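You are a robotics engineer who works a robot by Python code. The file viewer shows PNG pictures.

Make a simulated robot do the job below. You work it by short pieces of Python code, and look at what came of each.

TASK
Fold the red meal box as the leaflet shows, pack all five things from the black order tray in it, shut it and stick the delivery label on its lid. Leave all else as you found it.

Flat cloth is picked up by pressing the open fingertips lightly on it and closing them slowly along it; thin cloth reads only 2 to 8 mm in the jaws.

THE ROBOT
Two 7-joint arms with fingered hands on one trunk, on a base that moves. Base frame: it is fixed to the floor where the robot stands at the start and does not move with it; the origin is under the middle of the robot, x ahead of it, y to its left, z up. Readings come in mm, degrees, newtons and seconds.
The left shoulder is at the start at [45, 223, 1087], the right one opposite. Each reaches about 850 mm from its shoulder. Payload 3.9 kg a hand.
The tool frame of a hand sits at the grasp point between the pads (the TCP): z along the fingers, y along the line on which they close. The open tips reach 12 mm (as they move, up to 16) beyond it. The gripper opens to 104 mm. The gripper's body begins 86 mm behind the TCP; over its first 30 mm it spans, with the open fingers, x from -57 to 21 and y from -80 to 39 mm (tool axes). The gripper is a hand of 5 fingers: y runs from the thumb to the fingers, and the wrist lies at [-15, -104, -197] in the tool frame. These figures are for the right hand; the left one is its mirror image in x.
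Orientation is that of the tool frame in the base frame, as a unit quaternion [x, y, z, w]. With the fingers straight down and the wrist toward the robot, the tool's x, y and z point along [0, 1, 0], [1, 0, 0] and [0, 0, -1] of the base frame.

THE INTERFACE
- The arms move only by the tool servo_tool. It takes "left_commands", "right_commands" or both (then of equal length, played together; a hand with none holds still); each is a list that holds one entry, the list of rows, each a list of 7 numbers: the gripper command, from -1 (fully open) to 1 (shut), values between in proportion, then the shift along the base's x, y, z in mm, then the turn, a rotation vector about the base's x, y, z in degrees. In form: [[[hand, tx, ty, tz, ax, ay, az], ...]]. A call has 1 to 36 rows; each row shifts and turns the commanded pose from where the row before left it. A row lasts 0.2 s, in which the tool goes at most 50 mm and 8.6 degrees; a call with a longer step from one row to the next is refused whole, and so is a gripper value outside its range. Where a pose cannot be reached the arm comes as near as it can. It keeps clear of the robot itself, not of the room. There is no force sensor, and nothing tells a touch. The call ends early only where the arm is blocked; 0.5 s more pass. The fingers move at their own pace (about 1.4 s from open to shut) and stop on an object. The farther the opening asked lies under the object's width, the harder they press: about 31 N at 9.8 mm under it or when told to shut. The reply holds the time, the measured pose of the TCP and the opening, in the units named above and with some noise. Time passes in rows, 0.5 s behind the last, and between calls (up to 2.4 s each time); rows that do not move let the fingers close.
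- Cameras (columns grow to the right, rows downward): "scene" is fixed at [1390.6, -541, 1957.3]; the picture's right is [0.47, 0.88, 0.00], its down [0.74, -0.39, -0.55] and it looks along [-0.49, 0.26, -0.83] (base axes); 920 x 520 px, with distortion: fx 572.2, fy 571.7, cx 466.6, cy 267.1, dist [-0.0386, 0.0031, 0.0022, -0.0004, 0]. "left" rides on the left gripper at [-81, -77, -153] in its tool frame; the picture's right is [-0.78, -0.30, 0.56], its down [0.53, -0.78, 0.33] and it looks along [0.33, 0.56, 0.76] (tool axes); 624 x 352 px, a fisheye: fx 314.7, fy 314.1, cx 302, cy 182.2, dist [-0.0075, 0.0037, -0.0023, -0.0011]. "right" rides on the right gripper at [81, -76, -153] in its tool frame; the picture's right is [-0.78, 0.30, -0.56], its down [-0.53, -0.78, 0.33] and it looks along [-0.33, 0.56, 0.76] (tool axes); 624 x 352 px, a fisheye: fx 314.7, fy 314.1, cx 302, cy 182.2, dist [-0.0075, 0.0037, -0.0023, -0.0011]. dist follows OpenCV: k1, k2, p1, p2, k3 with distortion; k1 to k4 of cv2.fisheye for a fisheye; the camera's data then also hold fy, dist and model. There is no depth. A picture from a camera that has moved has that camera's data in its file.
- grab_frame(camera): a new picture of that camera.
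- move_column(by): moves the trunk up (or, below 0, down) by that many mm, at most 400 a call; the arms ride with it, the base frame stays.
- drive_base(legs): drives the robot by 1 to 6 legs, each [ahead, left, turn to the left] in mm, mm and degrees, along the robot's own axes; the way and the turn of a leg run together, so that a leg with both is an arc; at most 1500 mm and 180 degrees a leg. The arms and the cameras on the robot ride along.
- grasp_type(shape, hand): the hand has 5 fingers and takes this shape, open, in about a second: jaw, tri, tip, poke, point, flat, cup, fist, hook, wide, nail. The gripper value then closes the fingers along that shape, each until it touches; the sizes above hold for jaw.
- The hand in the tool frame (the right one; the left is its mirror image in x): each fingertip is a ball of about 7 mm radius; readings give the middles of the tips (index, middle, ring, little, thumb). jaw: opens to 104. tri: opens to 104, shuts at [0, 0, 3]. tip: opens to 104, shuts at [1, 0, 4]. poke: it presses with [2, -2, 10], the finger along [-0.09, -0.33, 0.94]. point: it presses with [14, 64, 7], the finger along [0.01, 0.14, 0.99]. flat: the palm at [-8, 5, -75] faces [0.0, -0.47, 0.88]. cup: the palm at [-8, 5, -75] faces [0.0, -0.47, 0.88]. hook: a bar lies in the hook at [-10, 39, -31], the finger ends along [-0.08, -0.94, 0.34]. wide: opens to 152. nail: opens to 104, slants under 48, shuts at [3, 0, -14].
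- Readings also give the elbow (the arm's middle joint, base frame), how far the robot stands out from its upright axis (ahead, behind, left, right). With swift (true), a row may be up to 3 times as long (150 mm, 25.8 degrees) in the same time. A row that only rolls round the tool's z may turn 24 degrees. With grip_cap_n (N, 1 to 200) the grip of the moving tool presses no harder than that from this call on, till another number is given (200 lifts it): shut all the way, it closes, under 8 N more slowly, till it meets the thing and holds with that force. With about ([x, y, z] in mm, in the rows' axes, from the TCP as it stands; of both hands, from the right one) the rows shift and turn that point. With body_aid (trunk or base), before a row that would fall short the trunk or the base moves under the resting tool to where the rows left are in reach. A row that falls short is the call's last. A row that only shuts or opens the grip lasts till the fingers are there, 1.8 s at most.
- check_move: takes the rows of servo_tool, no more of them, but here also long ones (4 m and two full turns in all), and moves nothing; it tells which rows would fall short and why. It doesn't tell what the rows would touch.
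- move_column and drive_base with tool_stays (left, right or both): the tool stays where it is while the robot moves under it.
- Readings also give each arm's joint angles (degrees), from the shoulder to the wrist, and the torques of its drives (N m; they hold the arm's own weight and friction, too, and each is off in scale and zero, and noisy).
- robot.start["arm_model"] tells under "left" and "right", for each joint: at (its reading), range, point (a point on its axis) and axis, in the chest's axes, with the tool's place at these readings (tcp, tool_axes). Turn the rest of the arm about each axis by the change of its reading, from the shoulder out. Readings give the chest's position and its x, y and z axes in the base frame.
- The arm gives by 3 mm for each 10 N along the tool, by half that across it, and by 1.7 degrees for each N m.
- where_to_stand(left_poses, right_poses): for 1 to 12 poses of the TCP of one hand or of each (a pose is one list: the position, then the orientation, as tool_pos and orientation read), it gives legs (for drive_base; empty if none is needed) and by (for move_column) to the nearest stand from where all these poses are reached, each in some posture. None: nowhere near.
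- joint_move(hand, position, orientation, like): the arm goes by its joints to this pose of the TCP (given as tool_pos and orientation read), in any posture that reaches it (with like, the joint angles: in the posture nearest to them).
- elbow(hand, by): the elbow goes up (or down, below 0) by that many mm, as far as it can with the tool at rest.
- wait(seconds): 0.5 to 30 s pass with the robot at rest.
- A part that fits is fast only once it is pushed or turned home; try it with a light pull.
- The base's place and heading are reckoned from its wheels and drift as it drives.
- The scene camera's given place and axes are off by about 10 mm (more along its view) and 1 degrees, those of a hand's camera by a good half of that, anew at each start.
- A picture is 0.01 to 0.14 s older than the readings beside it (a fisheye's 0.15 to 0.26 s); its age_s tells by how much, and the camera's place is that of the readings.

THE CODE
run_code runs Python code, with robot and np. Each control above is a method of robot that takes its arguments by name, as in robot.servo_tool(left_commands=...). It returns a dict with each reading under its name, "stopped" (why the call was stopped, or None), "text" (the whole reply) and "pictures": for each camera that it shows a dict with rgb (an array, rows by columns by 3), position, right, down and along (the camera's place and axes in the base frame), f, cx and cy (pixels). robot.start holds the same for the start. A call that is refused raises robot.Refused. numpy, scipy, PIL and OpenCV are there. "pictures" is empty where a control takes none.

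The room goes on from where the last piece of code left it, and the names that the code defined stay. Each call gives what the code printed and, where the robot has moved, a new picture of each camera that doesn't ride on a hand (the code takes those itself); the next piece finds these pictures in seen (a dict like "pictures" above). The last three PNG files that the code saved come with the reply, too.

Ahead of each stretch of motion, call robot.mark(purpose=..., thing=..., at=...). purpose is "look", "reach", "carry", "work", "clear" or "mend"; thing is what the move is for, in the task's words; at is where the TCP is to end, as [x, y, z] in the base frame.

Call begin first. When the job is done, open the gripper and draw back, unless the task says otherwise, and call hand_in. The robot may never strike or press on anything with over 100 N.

Request:
begin()

```text
The code runs in /workdir/runs/start0.
time_s: 0.0
left_tool_pos: [523.8, 184.9, 1116.1]
left_orientation: [0.706, 0.708, -0.001, 0.0]
left_opening: 103.7
left_shape: jaw
left_fingertips: [[-6.5, 58.4, 3.1], [10.7, 59.3, 4.8], [27.6, 59.6, 0.4], [42.6, 56.6, -20.0], [0.0, -59.4, 2.1]]
left_joint angles: [95.8, 33.1, -43.2, 100.0, 60.2, -115.3, 46.9]
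left_joint torques: [10.86, -1.21, 7.35, 0.26, -0.62, 0.46, 0.01]
left_elbow: [327.0, 389.8, 1096.0]
right_tool_pos: [477.3, -189.9, 1079.4]
right_orientation: [0.707, 0.707, 0.0, -0.001]
right_opening: 103.6
right_shape: jaw
right_fingertips: [[6.2, 58.1, 3.3], [-11.0, 59.4, 3.3], [-28.3, 59.6, 0.1], [-42.5, 57.2, -19.9], [0.8, -58.4, 1.9]]
right_joint angles: [91.6, 39.8, -43.6, 113.9, 65.4, -115.3, 55.3]
right_joint torques: [12.32, -0.82, 5.04, -1.21, -0.6, 0.27, -0.11]
right_elbow: [305.3, -423.4, 1078.8]
trunk travel left (down, up): [-208.0, 183.0]
robot x, y, heading: [-1.8, -3.4, -0.1]
stands out: [599.0, 411.0, 470.0, 500.0]
chest position: [7.3, -0.2, 1091.4]
chest axes: [[0.9924, 0.0, -0.1228], [0.0, 1.0, 0.0001], [0.1228, -0.0001, 0.9924]]
at 0 s; pictures: scene
```

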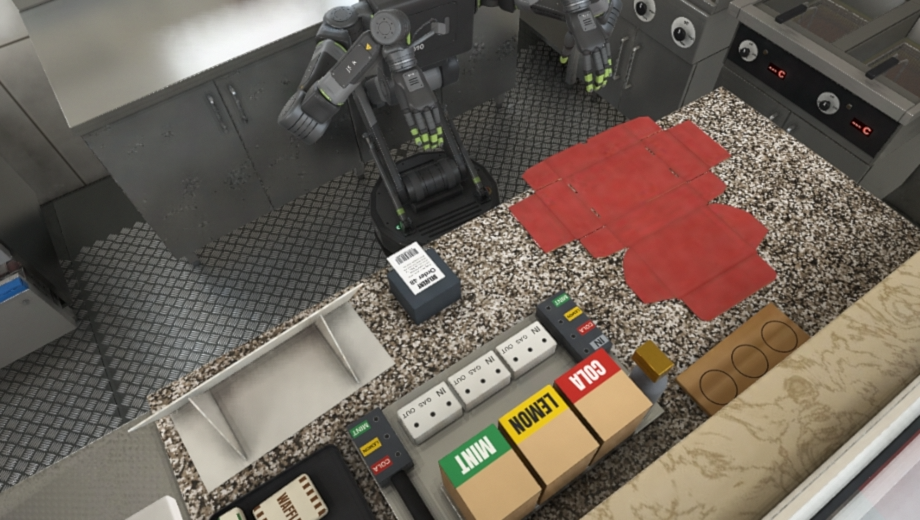

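```python
from PIL import Image
import cv2, json
print(robot.start.keys())
print(robot.start['text'][:3000])
sc=robot.start['pictures']['scene']
print({k:v for k,v in sc.items() if k!='rgb'})
def save(p,name,scale=1,crop=None):
    im=Image.fromarray(np.array(p['rgb']).astype(np.uint8))
    if crop: im=im.crop(crop)
    if scale!=1: im=im.resize((int(im.width*scale),int(im.height*scale)),Image.LANCZOS)
    im.save(name)
L=robot.grab_frame(camera='left'); R=robot.grab_frame(camera='right')
print(L['text'])
pl=L['pictures']['left']; pr=R['pictures']['right']
print({k:v for k,v in pl.items() if k!='rgb'})
save(pl,'l.png',2); save(pr,'r.png',2); save(sc,'s.png',2)
print(robot.start['arm_model'])
```

```text
dict_keys(['stopped', 'text', 'time_s', 'left_tool_pos', 'left_orientation', 'left_opening', 'left_shape', 'left_fingertips', 'left_joint angles', 'left_joint torques', 'left_elbow', 'right_tool_pos', 'right_orientation', 'right_opening', 'right_shape', 'right_fingertips', 'right_joint angles', 'right_joint torques', 'right_elbow', 'trunk travel left (down, up)', 'robot x, y, heading', 'stands out', 'chest position', 'chest axes', 'pictures', 'arm_model'])
time_s: 0.0
left_tool_pos: [523.8, 184.9, 1116.1]
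left_orientation: [0.706, 0.708, -0.001, 0.0]
left_opening: 103.7
left_shape: jaw
left_fingertips: [[-6.5, 58.4, 3.1], [10.7, 59.3, 4.8], [27.6, 59.6, 0.4], [42.6, 56.6, -20.0], [0.0, -59.4, 2.1]]
left_joint angles: [95.8, 33.1, -43.2, 100.0, 60.2, -115.3, 46.9]
left_joint torques: [10.86, -1.21, 7.35, 0.26, -0.62, 0.46, 0.01]
left_elbow: [327.0, 389.8, 1096.0]
right_tool_pos: [477.3, -189.9, 1079.4]
right_orientation: [0.707, 0.707, 0.0, -0.001]
right_opening: 103.6
right_shape: jaw
right_fingertips: [[6.2, 58.1, 3.3], [-11.0, 59.4, 3.3], [-28.3, 59.6, 0.1], [-42.5, 57.2, -19.9], [0.8, -58.4, 1.9]]
right_joint angles: [91.6, 39.8, -43.6, 113.9, 65.4, -115.3, 55.3]
right_joint torques: [12.32, -0.82, 5.04, -1.21, -0.6, 0.27, -0.11]
right_elbow: [305.3, -423.4, 1078.8]
trunk travel left (down, up): [-208.0, 183.0]
robot x, y, heading: [-1.8, -3.4, -0.1]
stands out: [599.0, 411.0, 470.0, 500.0]
chest position: [7.3, -0.2, 1091.4]
chest axes: [[0.9924, 0.0, -0.1228], [0.0, 1.0, 0.0001], [0.1228, -0.0001, 0.9924]]
{'position': array([1390.6, -541. , 1957.3]), 'right': array([0.471 , 0.8821, 0.    ]), 'down': array([ 0.7352, -0.3925, -0.5527]), 'along': array([-0.4876,  0.2603, -0.8334]), 'f': 572.2, 'cx': 466.6, 'cy': 267.1, 'fy': 571.7, 'dist': array([-0.0386,  0.0031,  0.0022, -0.0004,  0.    ]), 'model': 'radial', 'age_s': 0.125}
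taken
{'position': array([ 447.9,  103.4, 1268.8]), 'right': array([-0.2962, -0.7758, -0.5572]), 'down': array([-0.7769,  0.5351, -0.3319]), 'along': array([ 0.5556,  0.3346, -0.7612]), 'f': 314.7, 'cx': 302.0, 'cy': 182.2, 'fy': 314.1, 'dist': array([-0.0075,  0.0037, -0.0023, -0.0011]), 'model': 'fisheye', 'age_s': 0.211}
{'left': {'at': [95.84, 33.11, -43.18, 100.04, 60.16, -115.3, 46.86], 'range': [[-66.0, 170.0], [-23.0, 147.0], [-147.0, 147.0], [2.0, 144.0], [-164.0, 164.0], [-115.0, 115.0], [-172.0, 172.0]], 'point': [[37.7, 153.7, 0.4], [37.7, 223.2, 0.4], [119.6, 276.9, 8.9], [316.6, 390.7, 44.1], [348.2, 335.6, 119.8], [378.3, 200.0, 271.4], [416.6, 200.0, 231.9]], 'axis': [[0.0, -1.0, 0.0001], [-0.1037, 0.0001, 0.9946], [-0.8331, -0.5463, -0.0868], [0.4671, -0.6108, -0.6393], [-0.1464, 0.6596, -0.7372], [-0.5239, -0.6839, -0.5078], [-0.696, 0.0001, 0.718]], 'slides': [False, False, False, False, False, False, False], 'tcp': [506.3, 185.0, 88.6], 'tool_axes': [[0.0, 1.0, -0.0001], [0.9923, 0.0, 0.1237], [0.1237, -0.0001, -0.9923]]}, 'right': {'at': [91.6, 39.84, -43.61, 113.9, 65.36, -115.29, 55.35], 'range': [[-66.0, 170.0], [-23.0, 147.0], [-147.0, 147.0], [2.0, 144.0], [-164.0, 164.0], [-115.0, 115.0], [-172.0, 172.0]], 'point': [[37.7, -153.4, 0.4], [37.7, -222.9, 0.5], [113.2, -285.9, 2.7], [297.6, -422.2, 22.8], [322.1, -357.6, 93.4], [337.1, -204.7, 230.0], [375.3, -204.7, 190.5]], 'axis': [[0.0, -1.0, 0.0001], [0.03, -0.0001, -0.9995], [0.7675, -0.6406, 0.0231], [-0.4843, -0.5559, 0.6756], [0.073, 0.7439, 0.6643], [0.5906, -0.569, 0.5723], [0.6955, -0.0008, -0.7185]], 'slides': [False, False, False, False, False, False, False], 'tcp': [465.0, -189.8, 47.1], 'tool_axes': [[0.0009, 1.0, -0.0002], [0.9924, -0.0009, 0.1231], [0.1231, -0.0003, -0.9924]]}}
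at 0 s; pictures: l.png, r.png, s.png
```

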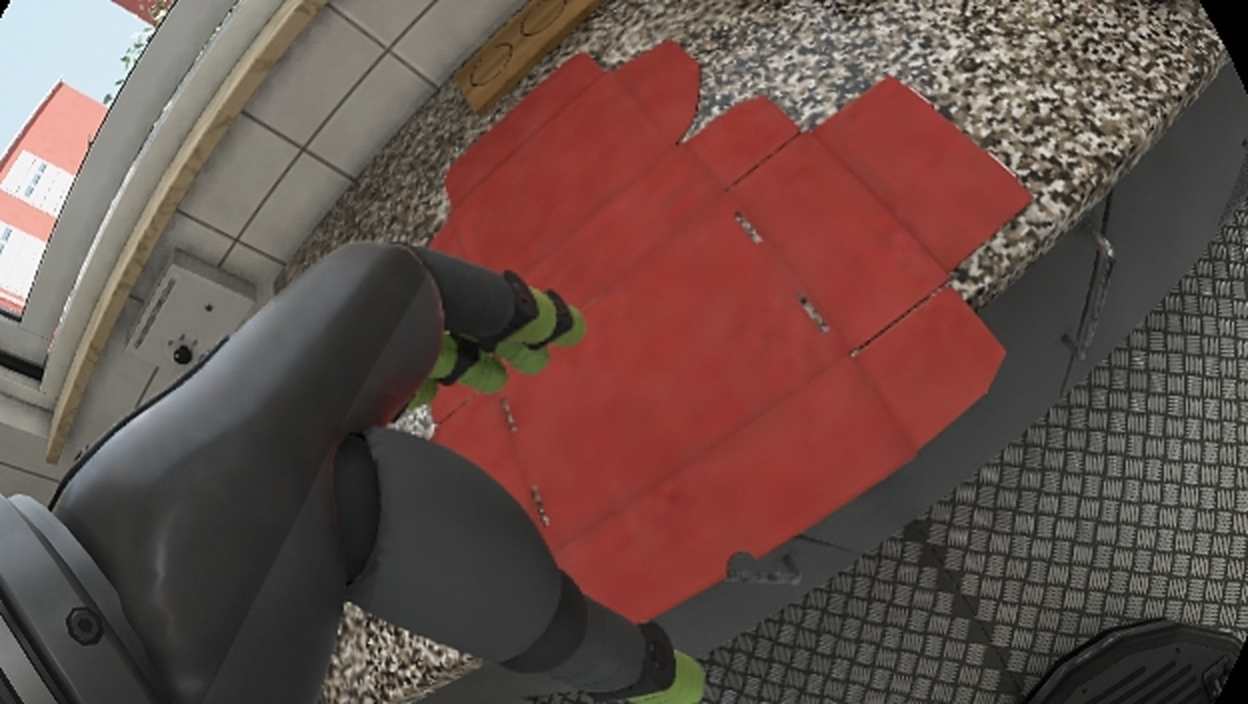

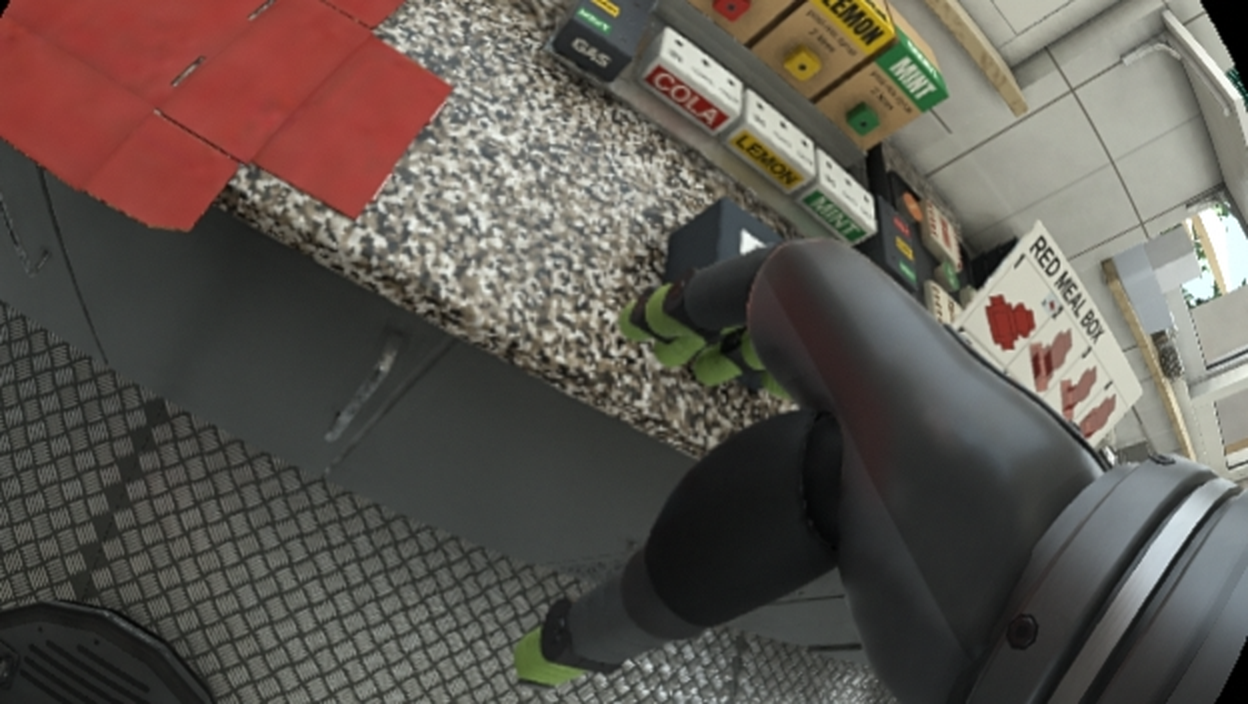

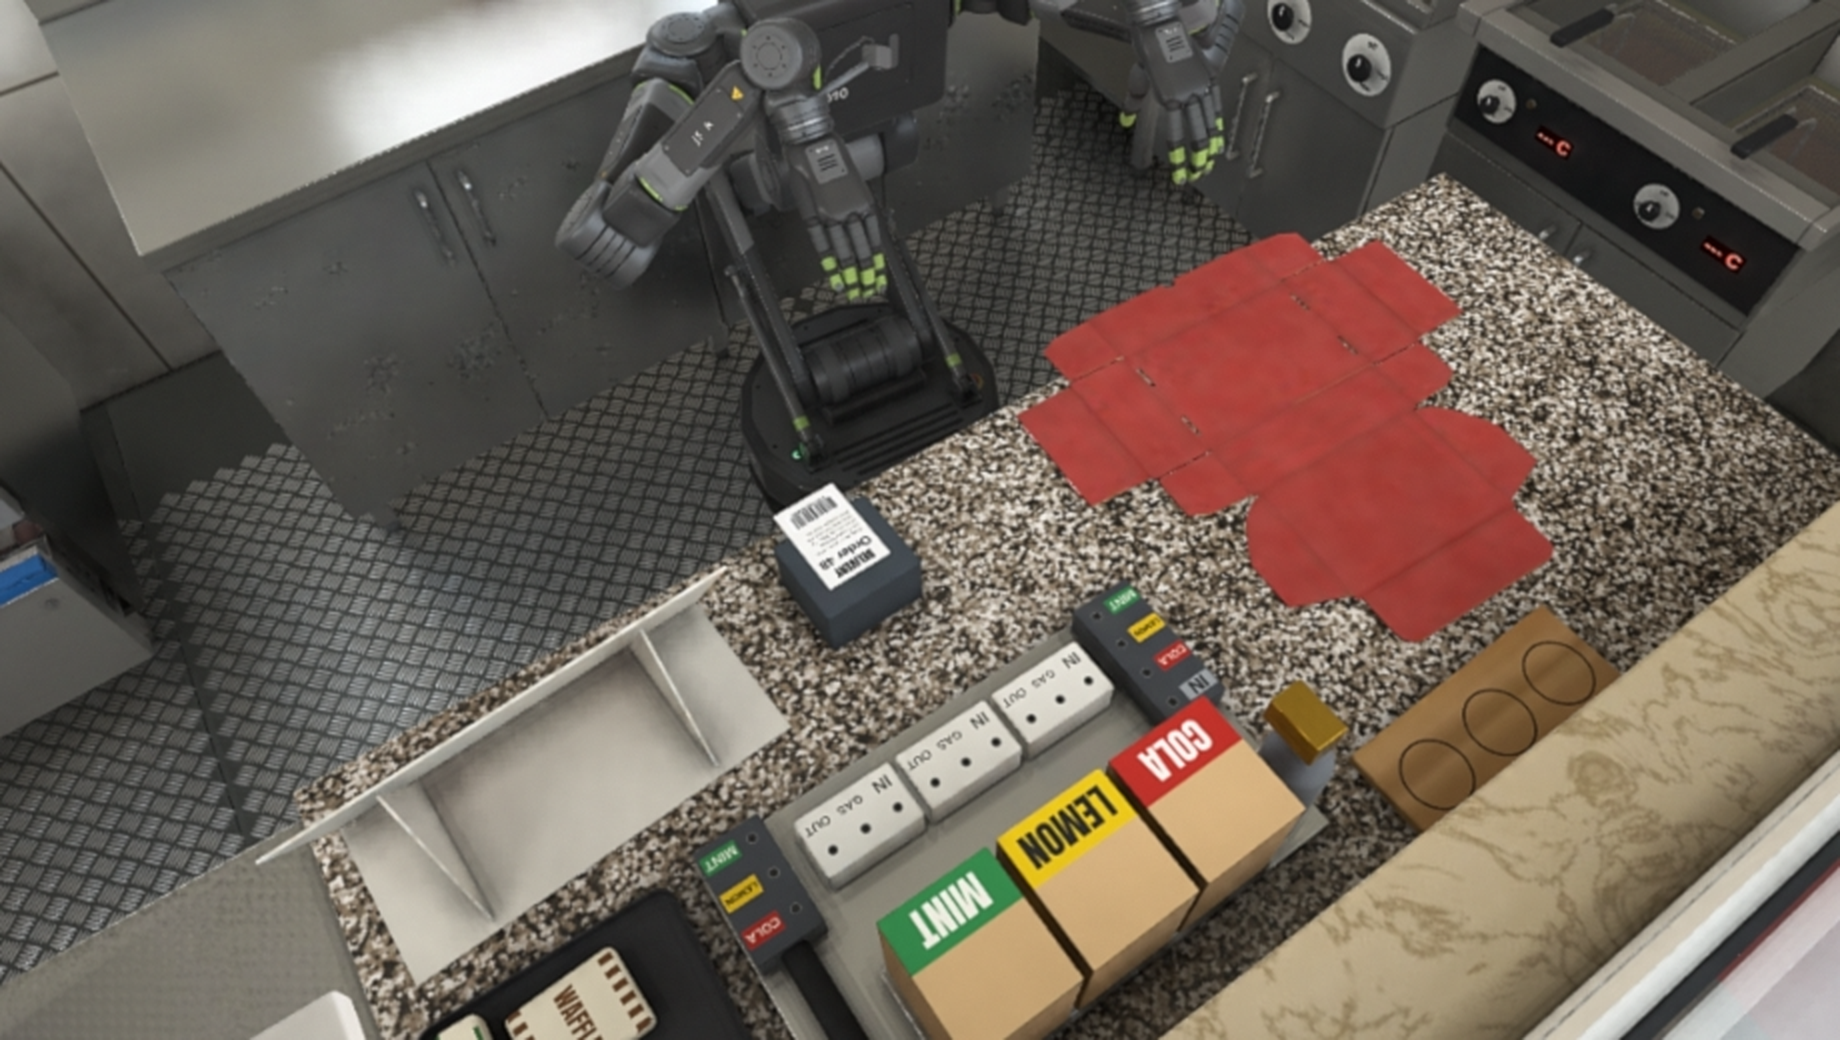

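```python
from scipy.spatial.transform import Rotation as Rot
from scipy.optimize import least_squares
np.set_printoptions(precision=1,suppress=True,linewidth=160)
def camR(p):
    M=np.array([p['right'],p['down'],p['along']],float)
    U,_,Vt=np.linalg.svd(M); return U@Vt
def proj(p,X):
    X=np.atleast_2d(np.array(X,float)); c=(X-np.array(p['position']))@camR(p).T
    d=np.array(p['dist'])
    if p['model']=='fisheye':
        r=np.hypot(c[:,0],c[:,1]); th=np.arctan2(r,c[:,2])
        td=th*(1+d[0]*th**2+d[1]*th**4+d[2]*th**6+d[3]*th**8)
        td=np.where(th>1.5,10,td)
        x=c[:,0]/np.maximum(r,1e-9)*td; y=c[:,1]/np.maximum(r,1e-9)*td
    else:
        a=c[:,0]/c[:,2]; b=c[:,1]/c[:,2]; r2=a*a+b*b
        k=1+d[0]*r2+d[1]*r2**2+d[4]*r2**3
        x=a*k+2*d[2]*a*b+d[3]*(r2+2*a*a); y=b*k+d[2]*(r2+2*b*b)+2*d[3]*a*b
    return np.stack([p['f']*x+p['cx'],p['fy']*y+p['cy']],1)
def ray(p,uv):
    uv=np.atleast_2d(np.array(uv,float)); d=np.array(p['dist'])
    x=(uv[:,0]-p['cx'])/p['f']; y=(uv[:,1]-p['cy'])/p['fy']
    if p['model']=='fisheye':
        td=np.hypot(x,y); th=td.copy()
        for _ in range(20): th=td/(1+d[0]*th**2+d[1]*th**4+d[2]*th**6+d[3]*th**8)
        s=np.sin(th)/np.maximum(td,1e-9); c=np.stack([x*s,y*s,np.cos(th)],1)
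    else:
        K=np.eye(3); u=cv2.undistortPoints(np.stack([x,y],1)[:,None,:],K,d)[:,0,:]
        c=np.c_[u,np.ones(len(u))]; c/=np.linalg.norm(c,axis=1)[:,None]
    return c@camR(p)
def onz(p,uv,z):
    r=ray(p,uv); o=np.array(p['position']); return o+r*((z-o[2])/r[:,2])[:,None]
def onplane(p,uv,P,n):
    r=ray(p,uv); o=np.array(p['position']); n=np.array(n,float); return o+r*(((np.array(P)-o)@n)/(r@n))[:,None]
def tri(obs):
    A=np.zeros((3,3)); b=np.zeros(3)
    for p,uv in obs:
        r=ray(p,uv)[0]; M=np.eye(3)-np.outer(r,r); A+=M; b+=M@np.array(p['position'])
    X=np.linalg.solve(A,b)
    e=[np.linalg.norm(np.cross(X-np.array(p['position']),ray(p,uv)[0])) for p,uv in obs]
    return X,np.array(e)
def s2(u,v,s=2): return ((u+.5)/s-.5,(v+.5)/s-.5)
def rect(p,O,ex,ey,w,h,res=1.0):
    # picture of plane O+u*ex+v*ey
    u,v=np.meshgrid(np.arange(int(w*res))/res,np.arange(int(h*res))/res)
    X=np.array(O,float)+u[...,None]*np.array(ex,float)+v[...,None]*np.array(ey,float)
    uv=proj(p,X.reshape(-1,3)).reshape(u.shape+(2,)).astype(np.float32)
    return cv2.remap(np.array(p['rgb']).astype(np.uint8),uv[...,0],uv[...,1],cv2.INTER_CUBIC)
def top(p,z,x0,x1,y0,y1,res=1.5,grid=50,name=None):
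    im=rect(p,[x1,y1,z],[0,-1,0],[-1,0,0],y1-y0,x1-x0,res).copy()
    if grid:
        ov=im.copy()
        for x in range(int(np.ceil(x0/grid))*grid,int(x1)+1,grid):
            r=int(round((x1-x)*res)); cv2.line(ov,(0,r),(im.shape[1],r),(0,255,255),1)
        for y in range(int(np.ceil(y0/grid))*grid,int(y1)+1,grid):
            c=int(round((y1-y)*res)); cv2.line(ov,(c,0),(c,im.shape[0]),(0,255,255),1)
        im=cv2.addWeighted(ov,.35,im,.65,0)
        for x in range(int(np.ceil(x0/grid))*grid,int(x1)+1,grid):
            r=int(round((x1-x)*res)); cv2.putText(im,str(x),(2,r-2),0,.45,(255,255,0),1)
        for y in range(int(np.ceil(y0/grid))*grid,int(y1)+1,grid):
            c=int(round((y1-y)*res)); cv2.putText(im,str(y),(c+2,12),0,.45,(255,255,0),1)
    if name: Image.fromarray(im).save(name)
    return im
sc0,pl0,pr0=sc,pl,pr
for nm,a,b,c in [('inner near',(1019,416),(1032,201),(355,218)),('inner far',(1090,505),(890,75),(453,90)),('ear corner',(1044,353),(1006,351),(190,230)),('slotend',(1125,358),(850,356),(153,111))]:
    print(nm,tri([(sc,s2(*a)),(pl,s2(*b)),(pr,s2(*c))]),tri([(pl,s2(*b)),(pr,s2(*c))]),tri([(sc,s2(*a)),(pl,s2(*b))]))
print(tri([(sc,s2(726,567)),(pr,s2(1039,220))]))
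```

```text
inner near (array([647. , -50.9, 880.9]), array([21.3, 14.8,  7.4])) (array([633.6, -58.8, 893.3]), array([1.1, 1.1])) (array([649. , -48.1, 885.8]), array([17.8, 17.8]))
inner far (array([806.1, -45. , 884.7]), array([16.6, 11.8,  8. ])) (array([791.7, -51.2, 893.6]), array([4.5, 4.5])) (array([808.7, -44. , 890.9]), array([13.5, 13.5]))
ear corner (array([572.4,  31.2, 877.6]), array([20.4, 14.7,  6.8])) (array([561.9,  20.6, 890.5]), array([1.1, 1.1])) (array([575.2,  32.7, 883.9]), array([17.2, 17.2]))
slotend (array([630.1, 119.5, 873.3]), array([18.3, 13.6,  6.2])) (array([618.9, 106.7, 885.3]), array([2.1, 2.1])) (array([632.4, 119.7, 879.6]), array([15.6, 15.6]))
(array([ 853.1, -464.2, 1144.7]), array([11.4, 11.4]))
at 0 s; pictures: none, as the robot has not moved
```

```python
top(sc,890,450,1350,-1100,800,res=0.9,grid=100,name='a.png')
top(pl,890,480,1150,-150,650,res=1.4,grid=50,name='b.png')
save(pr,'c.png',8,(460,100,590,240))
```

```text
at 0 s; pictures: a.png, b.png, c.png
```

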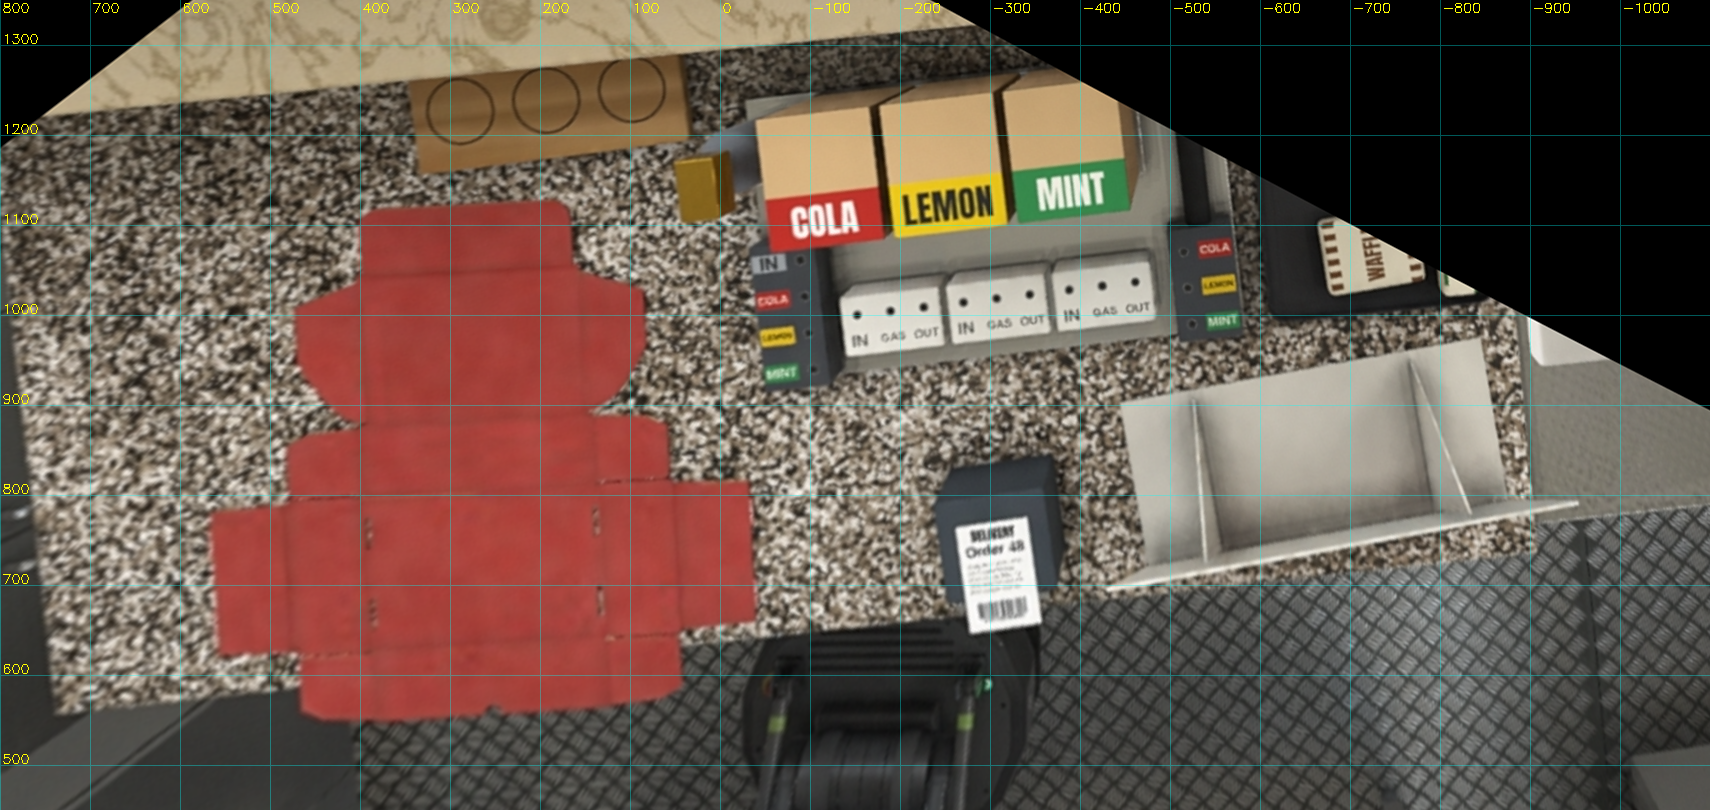

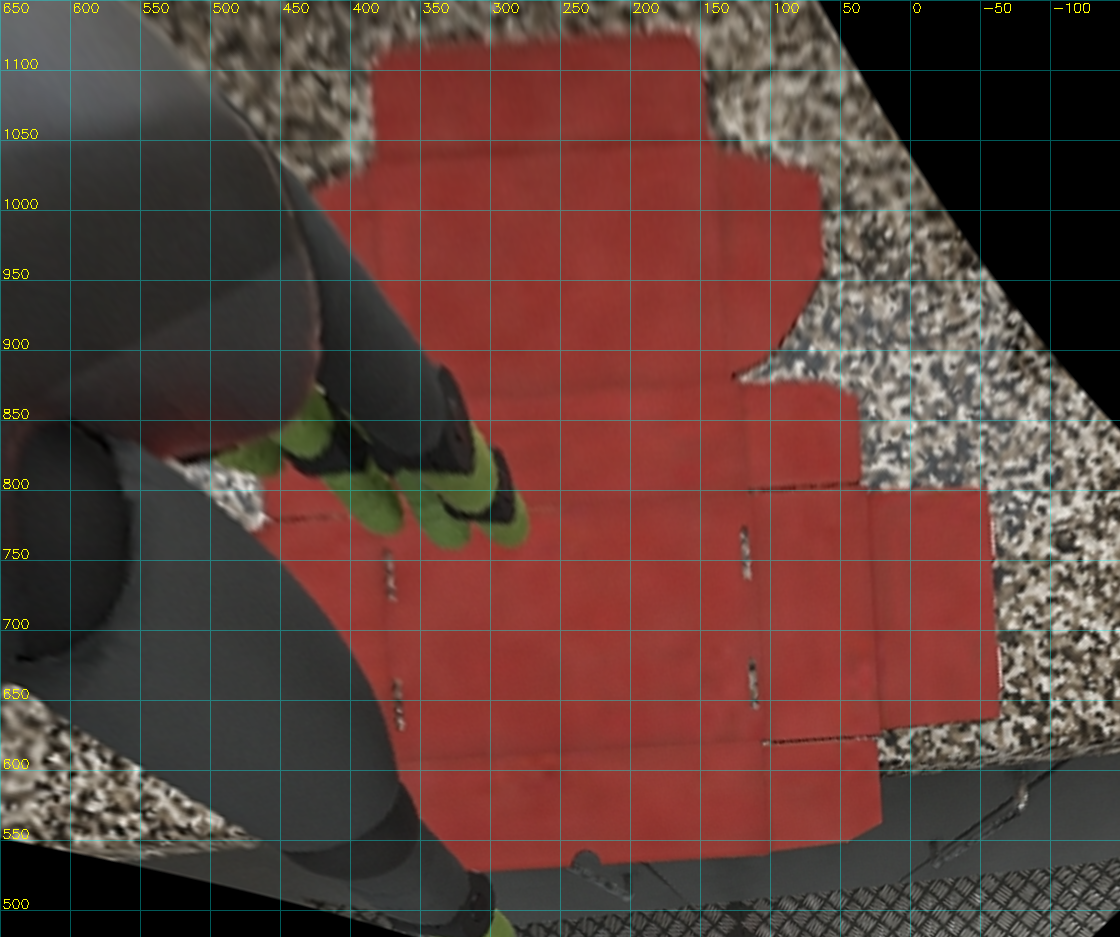

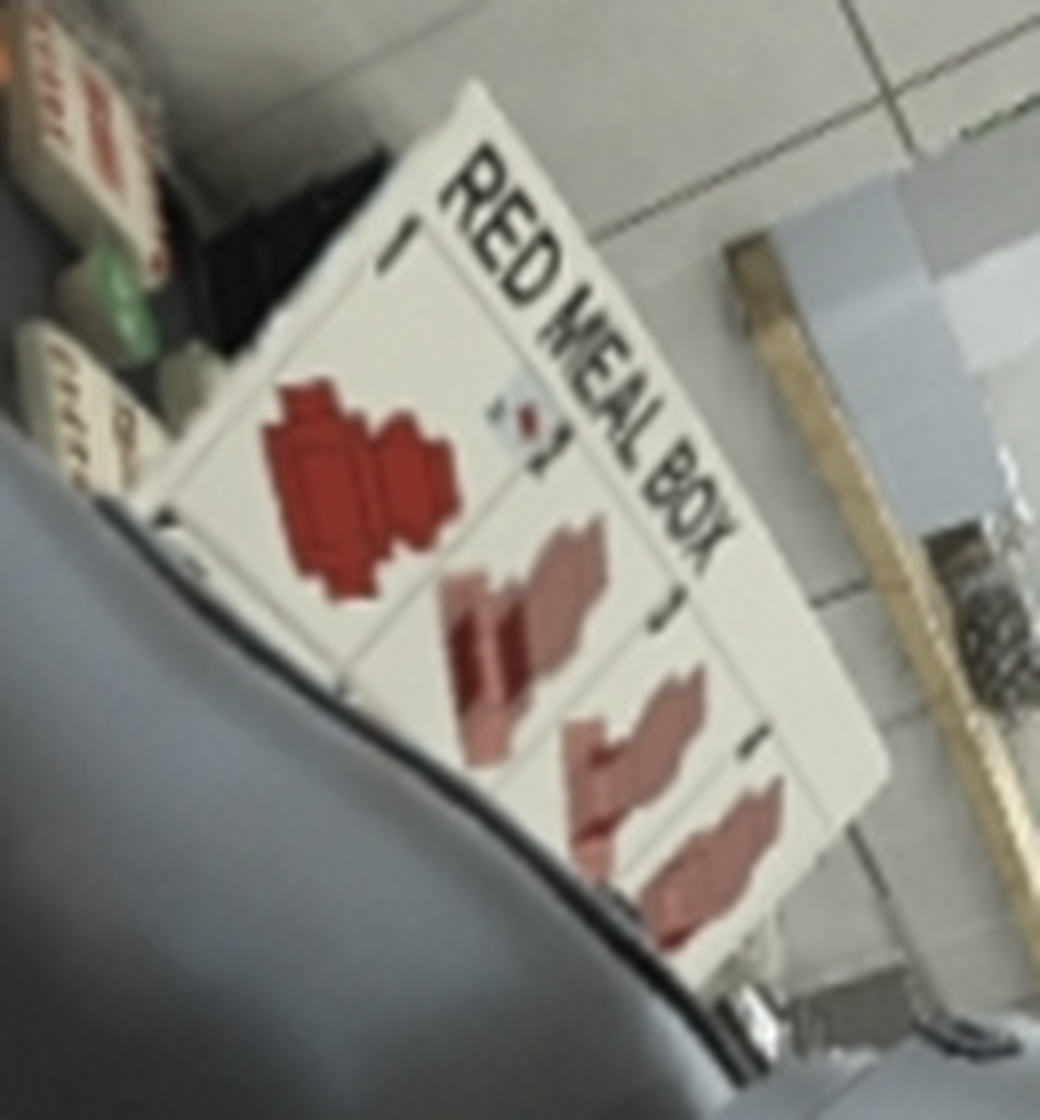

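```python
cur=dict(robot.start)
def upd(r):
    for k,v in r.items():
        if k not in('pictures','text'): cur[k]=v
    return r
def pose(h): return np.array(cur[h+'_tool_pos'],float),Rot.from_quat(cur[h+'_orientation'])
R0=Rot.from_matrix(np.array([[0,1,0],[1,0,0],[0,0,-1]],float).T)
def camtool(p,pos,R):
    return dict(position=R.inv().apply(np.array(p['position'])-pos),right=R.inv().apply(p['right']),down=R.inv().apply(p['down']),along=R.inv().apply(p['along']))
CT={'right':camtool(pr,np.array(R['right_tool_pos']),Rot.from_quat(R['right_orientation'])),'left':camtool(pl,np.array(L['left_tool_pos']),Rot.from_quat(L['left_orientation']))}
print(CT)
def vcam(h,pos,Rr):
    c=CT[h]; p=dict(pr0); p.update(position=np.array(pos)+Rr.apply(c['position']),right=Rr.apply(c['right']),down=Rr.apply(c['down']),along=Rr.apply(c['along'])); return p
tops=onz(sc,[s2(726,567),s2(257,860)],1140); print(tops)
print(onz(pr,[s2(1039,220),s2(1142,392)],1140))
tl=np.array([850,-470,1140.]); tr=np.array([918,-872,1140.])
bl=tl+[-70,-10,-245]; br=tr+[-70,-10,-245]
def ori(yaw=0,pitch=0,roll=0):
    # pitch>0: fingers go forward; yaw about base z; roll about base x before yaw
    return Rot.from_euler('z',yaw,degrees=True)*Rot.from_euler('x',roll,degrees=True)*Rot.from_euler('y',-pitch,degrees=True)*R0
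for pos,yaw,pit,roll in [([640,-620,1010],-25,45,0),([620,-640,1020],-25,45,0),([640,-640,1020],-20,45,0),([640,-660,1020],-20,40,0),([660,-660,1020],-10,35,0)]:
    v=vcam('right',pos,ori(yaw,pit,roll)); print(pos,v['position'],proj(v,[tl,tr,br,bl]).round().tolist())
```

```text
Traceback (most recent call last):
  File "code4", line 11, in <module>
    CT={'right':camtool(pr,np.array(R['right_tool_pos']),Rot.from_quat(R['right_orientation'])),'left':camtool(pl,np.array(L['left_tool_pos']),Rot.from_quat(L['left_orientation']))}
                                    ~^^^^^^^^^^^^^^^^^^
KeyError: 'right_tool_pos'
at 0 s; pictures: none, as the robot has not moved
```

```python
CT={'right':camtool(pr,*pose('right')),'left':camtool(pl,*pose('left'))}
print(CT)
def vcam(h,pos,Rr):
    c=CT[h]; p=dict(pr0); p.update(position=np.array(pos)+Rr.apply(c['position']),right=Rr.apply(c['right']),down=Rr.apply(c['down']),along=Rr.apply(c['along'])); return p
tops=onz(sc,[s2(726,567),s2(257,860)],1140); print(tops)
print(onz(pr,[s2(1039,220),s2(1142,392)],1140))
tl=np.array([850,-470,1140.]); tr=np.array([918,-872,1140.])
bl=tl+[-70,-10,-245]; br=tr+[-70,-10,-245]
def ori(yaw=0,pitch=0,roll=0):
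    # pitch>0: fingers go forward; yaw about base z; roll about base x before yaw
    return Rot.from_euler('z',yaw,degrees=True)*Rot.from_euler('x',roll,degrees=True)*Rot.from_euler('y',-pitch,degrees=True)*R0
for pos,yaw,pit,roll in [([640,-620,1010],-25,45,0),([620,-640,1020],-25,45,0),([640,-640,1020],-20,45,0),([640,-660,1020],-20,40,0),([660,-660,1020],-10,35,0)]:
    v=vcam('right',pos,ori(yaw,pit,roll)); print(pos,v['position'],proj(v,[tl,tr,br,bl]).round().tolist())
```

```text
{'right': {'position': array([  82.7,  -76. , -153.6]), 'right': array([-0.8,  0.3, -0.6]), 'down': array([-0.5, -0.8,  0.3]), 'along': array([-0.3,  0.6,  0.8])}, 'left': {'position': array([ -81.5,  -76.3, -152.5]), 'right': array([-0.8, -0.3,  0.6]), 'down': array([ 0.5, -0.8,  0.3]), 'along': array([0.3, 0.6, 0.8])}}
[[ 858.8 -455.3 1140. ]
 [ 930.6 -855.5 1140. ]]
[[ 888.4 -507.4 1140. ]
 [ 977.6 -963.8 1140. ]]
[640, -620, 1010] [ 527.8 -476.4 1064.8] [[174.0, -62.0], [358.0, 114.0], [297.0, 247.0], [41.0, 188.0]]
[620, -640, 1020] [ 507.8 -496.4 1074.8] [[150.0, -61.0], [342.0, 109.0], [281.0, 241.0], [24.0, 178.0]]
[640, -640, 1020] [ 515.7 -506.7 1074.8] [[165.0, -52.0], [363.0, 124.0], [299.0, 259.0], [34.0, 186.0]]
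[640, -660, 1020] [ 520.8 -528.6 1088.8] [[154.0, -76.0], [370.0, 105.0], [299.0, 243.0], [24.0, 168.0]]
[660, -660, 1020] [ 526.3 -552.4 1102.2] [[189.0, -69.0], [417.0, 123.0], [333.0, 261.0], [55.0, 162.0]]
at 0 s; pictures: none, as the robot has not moved
```

```python
mask=np.zeros((352,624),np.uint8)
cv2.fillPoly(mask,[(np.array([(620,310),(780,240),(830,240),(1100,460),(1248,470),(1248,704),(860,704),(830,590),(560,690),(515,660),(640,550),(690,460),(810,410),(690,380)])/2).astype(np.int32)],1)
mask[:2]=1;mask[-2:]=1;mask[:,:2]=1;mask[:,-2:]=1
DT=cv2.distanceTransform(1-mask,cv2.DIST_L2,5)
def freeness(uv):
    u=np.clip(uv[:,0],0,623).astype(int); v=np.clip(uv[:,1],0,351).astype(int); return DT[v,u]
tl=np.array([855,-460,1140.]); tr=np.array([927,-862,1140.]); bl=tl+[-65,-12,-245]; br=tr+[-65,-12,-245]
pts=np.array([tl*(1-a)*(1-b)+tr*a*(1-b)+bl*(1-a)*b+br*a*b for a in np.linspace(0,1,7) for b in np.linspace(.1,1,5)])
rng=np.random.default_rng(0); best=[]
for i in range(40000):
    pos=rng.uniform([520,-760,960],[720,-450,1200]); a=rng.uniform([-70,0,-40],[10,80,40])
    v=vcam('right',pos,ori(*a)); uv=proj(v,pts)
    if freeness(uv).min()<6: continue
    q=proj(v,[tl,tr,br,bl]).astype(np.float32); e=np.linalg.norm(q-np.roll(q,1,0),axis=1)
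    best.append((min(e[0]/255,e[2]/255,e[1]/408,e[3]/408),cv2.contourArea(q),pos,a))
best.sort(key=lambda t:-t[0])
for b in best[:15]: print(b)
```

```text
(np.float32(0.61871326), 55383.10818507145, array([ 616.6, -705.1, 1020.3]), array([-20.4,  38.2,  23.1]))
(np.float32(0.60913754), 61003.92728117169, array([ 659.5, -654.3,  993.8]), array([-21.2,  55.7,  24.6]))
(np.float32(0.6057173), 65959.28093039143, array([ 717. , -609.8, 1070.7]), array([-45.9,  26.2,  15. ]))
(np.float32(0.60528845), 47537.61568049622, array([ 632.8, -759.2, 1129.6]), array([-18.2,  22. ,  18.5]))
(np.float32(0.60470426), 44605.1203550317, array([ 602.7, -750. , 1083.5]), array([  8.1,  55.6, -36.7]))
(np.float32(0.60458255), 51417.30834066864, array([ 631.4, -706.5, 1098. ]), array([-26.8,  22.2,  23.6]))
(np.float32(0.6042234), 48153.9229850512, array([ 664.7, -757.7, 1156.6]), array([-13.2,  27.7,  16.8]))
(np.float32(0.6042179), 48705.59866584242, array([ 668.2, -725.6, 1159. ]), array([ 5.4, 29.4, -6.3]))
(np.float32(0.6022946), 56541.77863736288, array([ 657.1, -664.1, 1078.1]), array([-20.6,  47.5,  22.1]))
(np.float32(0.6013683), 56802.77700171522, array([ 673.8, -631.6, 1104.4]), array([ -5.7,  50.2, -37.5]))
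(np.float32(0.60093683), 50928.01408264681, array([ 695. , -733.4, 1175.1]), array([-10.7,  32.6,  11.2]))
(np.float32(0.60032123), 47976.17586127729, array([ 634.3, -736.1, 1137.5]), array([-0.3, 40.2, -5.4]))
(np.float32(0.6002575), 58004.08742194035, array([ 656.1, -657.3, 1071.7]), array([-28.8,  42.9,  23. ]))
(np.float32(0.60013855), 62875.33815536306, array([ 672.6, -623.2, 1021.8]), array([-35.3,  46.9,  22.6]))
(np.float32(0.6000542), 48543.28879127697, array([ 601.7, -731.9, 1052. ]), array([-12.7,  54.8,  33.2]))
at 0 s; pictures: none, as the robot has not moved
```

```python
from scipy.spatial.transform import Slerp
cmd={h:[pose(h)[0],pose(h)[1],-1.0] for h in('left','right')}
def sync(h=None):
    for k in ([h] if h else ('left','right')):
        cmd[k][0],cmd[k][1]=pose(k)
def g_of(mm,full=104.): return float(np.clip(1-2*mm/full,-1,1))
def nrows(p0,R0_,p1,R1,v=45,w=8.):
    return max(1,int(np.ceil(max(np.linalg.norm(np.array(p1)-p0)/v,np.degrees((R1*R0_.inv()).magnitude())/w)-1e-6)))
def interp(a,b,n):
    out=[]
    d=(b[1]*a[1].inv()).as_rotvec()
    for i in range(1,n+1):
        t=i/n; out.append([a[0]*(1-t)+np.array(b[0],float)*t,Rot.from_rotvec(d*t)*a[1],a[2]*(1-t)+b[2]*t])
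    return out
def path(h,wps,start=None):
    # wps: dicts p,R,g,v,w,n
    a=list(start or cmd[h]); out=[]
    for w in wps:
        b=[np.array(w.get('p',a[0]),float),w.get('R',a[1]),w.get('g',a[2])]
        n=max(w.get('n',1),nrows(a[0],a[1],b[0],b[1],w.get('v',45),w.get('w',8)))
        out+=interp(a,b,n); a=b
    return out
def torows(h,P,start=None):
    a=start or cmd[h]; rows=[]
    for b in P:
        rows.append([float(b[2])]+[float(x) for x in b[0]-a[0]]+[float(x) for x in np.degrees((b[1]*a[1].inv()).as_rotvec())]); a=b
    return rows
def brief(r=None):
    for h in('left','right'):
        p,Rr=pose(h); print(h,p,'err',p-cmd[h][0],'ang',np.degrees((Rr*cmd[h][1].inv()).as_rotvec()),'open',cur[h+'_opening'],cur[h+'_shape'],'q',cur[h+'_joint angles'])
    print('t',cur['time_s'],'base',cur['robot x, y, heading'],'trunk',cur['trunk travel left (down, up)'],'chest',cur['chest position'])
def play(left=None,right=None,quiet=False,**kw):
    P={h:list(v) for h,v in(('left',left),('right',right)) if v}
    n=max(len(v) for v in P.values())
    for h in P: P[h]+=[P[h][-1]]*(n-len(P[h]))
    for i in range(0,n,36):
        a={h+'_commands':[torows(h,P[h][i:i+36])] for h in P}
        r=upd(robot.servo_tool(**a,**kw))
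        for h in P: cmd[h]=list(P[h][min(i+36,n)-1])
        if r['stopped']:
            print('STOPPED',r['stopped']); print(r['text'][:700]); brief()
            for h in P: sync(h)
            return r
    if not quiet: brief()
    return r
def check(left=None,right=None):
    P={h:list(v) for h,v in(('left',left),('right',right)) if v}
    n=max(len(v) for v in P.values())
    for h in P: P[h]+=[P[h][-1]]*(n-len(P[h]))
    if n>36:
        idx=np.unique(np.round(np.linspace(0,n-1,36)).astype(int))
        for h in P: P[h]=[P[h][i] for i in idx]
    r=robot.check_move(**{h+'_commands':[torows(h,P[h])] for h in P}); return r['text']
def grab(h):
    return robot.grab_frame(camera=h)['pictures'][h]
P=path('right',[dict(p=[660,-650,1080],R=ori(-25,45,22))])
print(check(right=P))
```

```text
every row is in reach
right fingertips at the last pose, as now bent (base frame): [[693.0, -676.0, 1119.0], [688.0, -691.0, 1113.0], [678.0, -705.0, 1109.0], [657.0, -715.0, 1115.0], [628.0, -618.0, 1041.0]]
at 0 s; pictures: scene
```

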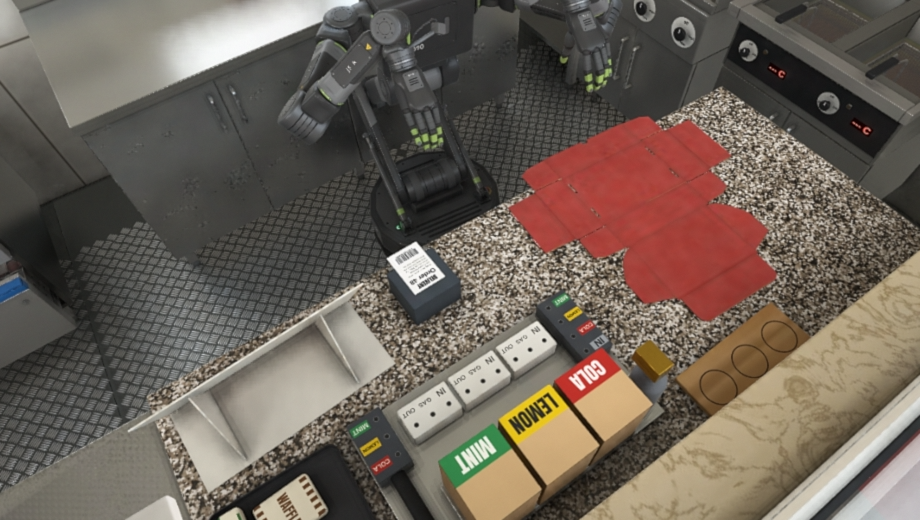

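```python
robot.mark(purpose='look',thing='leaflet',at=[660,-650,1080])
r=play(right=P)
fr=[grab('right') for i in range(4)]
pr1=dict(fr[-1]); pr1['rgb']=np.mean([f['rgb'] for f in fr[1:]],0)
save(pr1,'r.png',2)
ex=(tr-tl)/np.linalg.norm(tr-tl); ey=(bl-tl); ey-=ex*(ey@ex); ey/=np.linalg.norm(ey)
Image.fromarray(rect(pr1,tl-ex*40-ey*30,ex,ey,500,330,3.4)).save('a.png')
```

```text
left [ 523.   183.7 1116.7] err [-0.8 -1.2  0.6] ang [ 0.2  0.  -0. ] open 103.7 jaw q [95.6, 33.2, -43.2, 100.1, 60.2, -115.2, 46.8]
right [ 661.5 -648.2 1080. ] err [1.5 1.8 0. ] ang [-0.   0.1  0. ] open 103.5 jaw q [68.6, 67.4, -35.2, 66.3, 44.4, -30.4, 44.1]
t 3.8 base [-1.8, -3.4, -0.1] trunk [-208.0, 183.0] chest [6.7, -1.3, 1093.5]
at 4 s; pictures: scene, r.png, a.png
```

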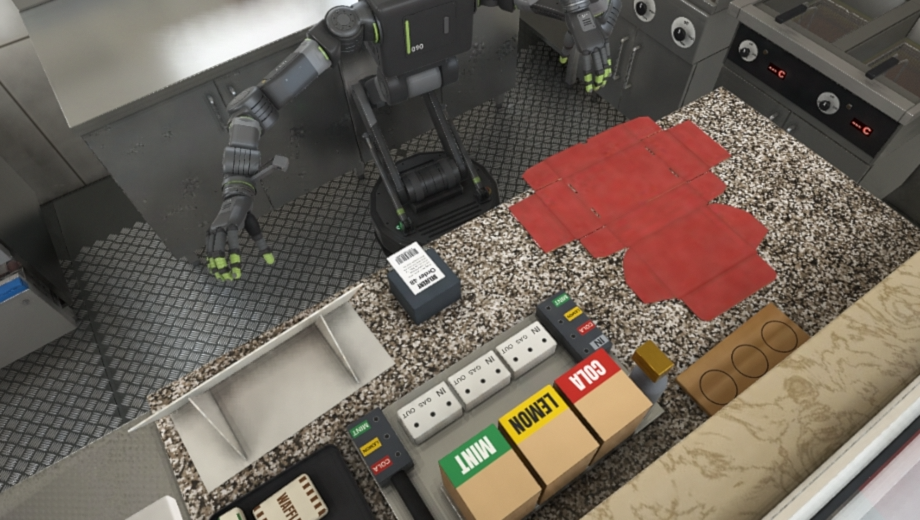

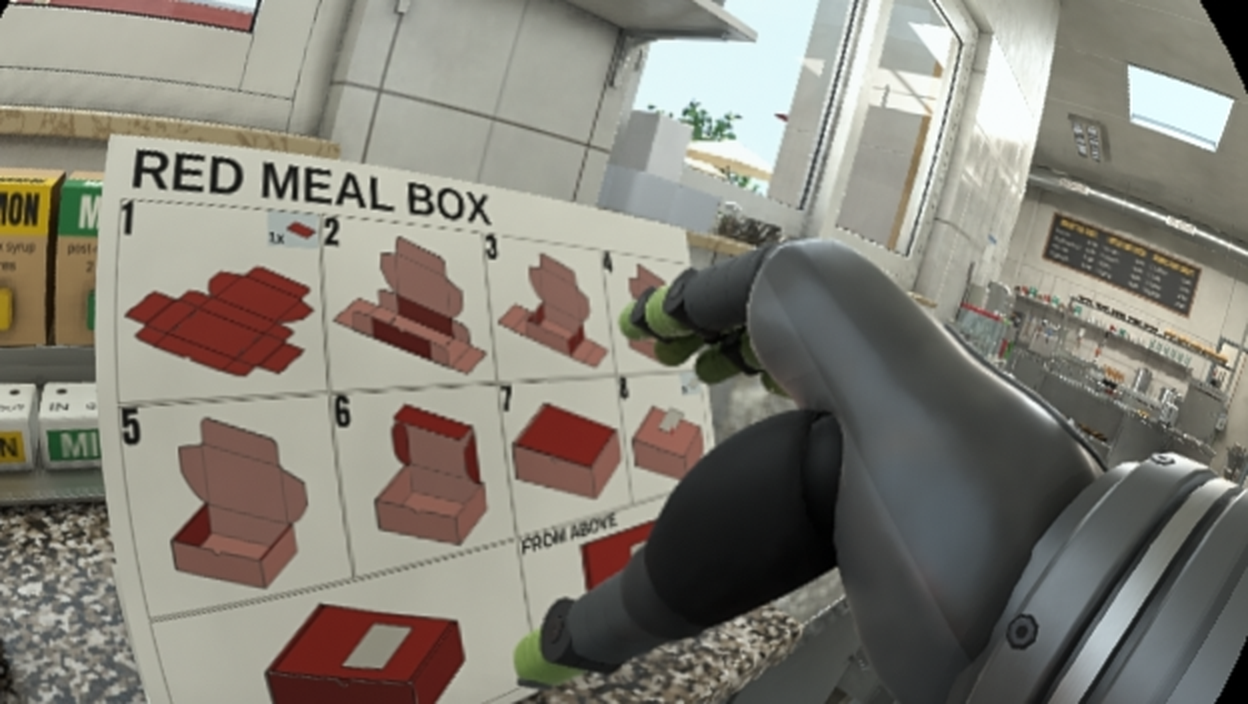

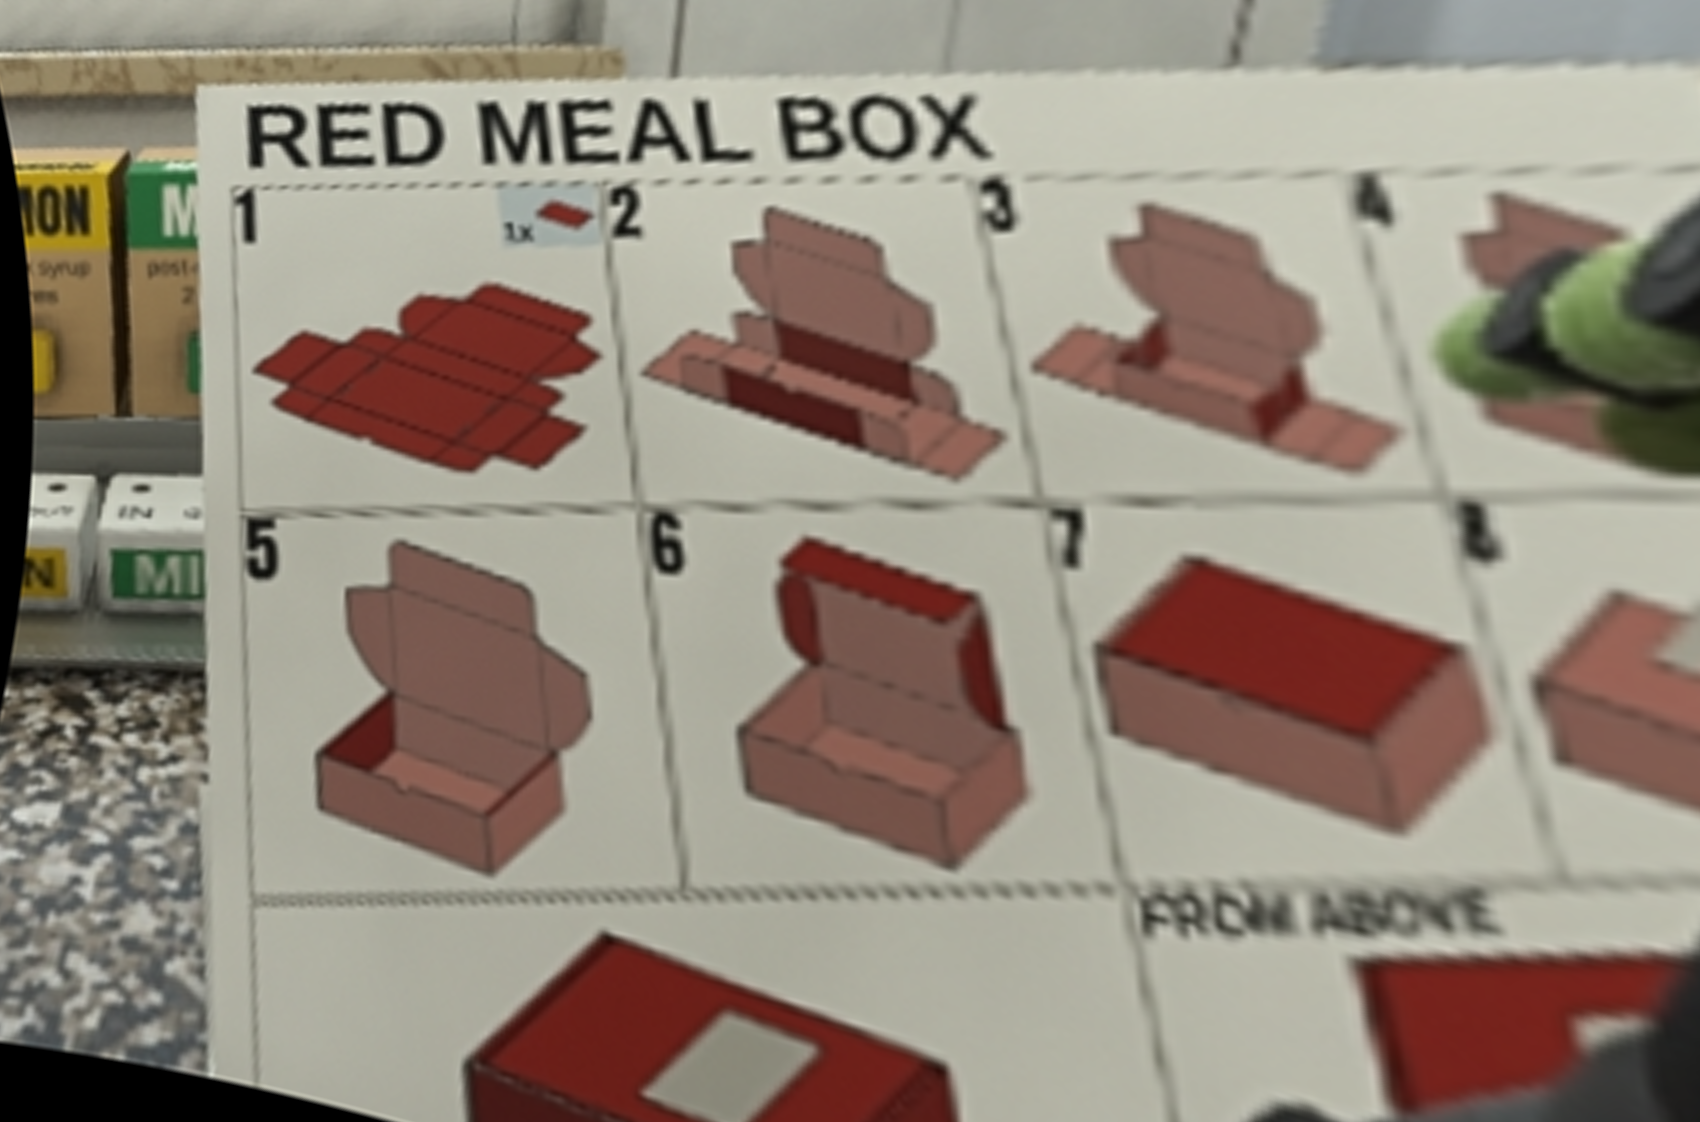

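```python
a=tri([(pr0,s2(1039,220)),(pr1,s2(109,135))]); b=tri([(pr0,s2(1142,392)),(pr1,s2(686,229))]); print(a,b)
print(tri([(pr0,s2(1039,220)),(pr1,s2(109,135)),(sc0,s2(726,567))]), tri([(pr0,s2(1142,392)),(pr1,s2(686,229)),(sc0,s2(257,860))]))
def tips(h):
    p,Rr=pose(h); return p+Rr.apply(np.array(cur[h+'_fingertips']))
sc1=seen['scene']
def draw(p,X,name,scale=4,crop=None,lines=None,col=(255,0,255)):
    crop=crop or (0,0,p['rgb'].shape[1],p['rgb'].shape[0])
    im=np.array(Image.fromarray(np.array(p['rgb']).astype(np.uint8)).crop(crop).resize((int((crop[2]-crop[0])*scale),int((crop[3]-crop[1])*scale)),Image.LANCZOS))
    f=lambda X:(proj(p,X)-crop[:2]+.5)*scale-.5
    if X is not None and len(X):
        for u in f(X): cv2.circle(im,tuple(int(round(x)) for x in u),3,col,-1)
    for ln in (lines or []):
        ln=np.array(ln,float); q=np.concatenate([np.linspace(ln[i],ln[i+1],12) for i in range(len(ln)-1)])
        cv2.polylines(im,[np.clip(f(q),-5000,5000).round().astype(np.int32)],False,(0,255,255),1,cv2.LINE_AA)
    if name: Image.fromarray(im).save(name)
    return im
draw(sc1,tips('right'),'a.png',10,(190,220,300,300))
draw(sc1,tips('left'),'b.png',10,(540,30,650,110))
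draw(pr1,tips('right'),'c.png',4,(230,110,450,352))
print(proj(sc1,tips('right')),proj(sc1,tips('left')))
```

```text
(array([ 852.9, -478.1, 1145.7]), array([1.1, 1.1])) (array([ 948.7, -922.5, 1147.5]), array([3.1, 3.1]))
(array([ 856.9, -470. , 1145. ]), array([ 9.2,  7.3, 14.9])) (array([ 915.8, -870.2, 1145.3]), array([ 4.9, 17.1, 20.3]))
[[214.8 271. ]
 [206.6 273.5]
 [198.3 274.3]
 [188.8 265.4]
 [250.2 256.4]] [[578.3  85.9]
 [584.6  84.4]
 [591.2  80.7]
 [597.4  70.5]
 [552.2  56. ]]
at 4 s; pictures: a.png, b.png, c.png
```

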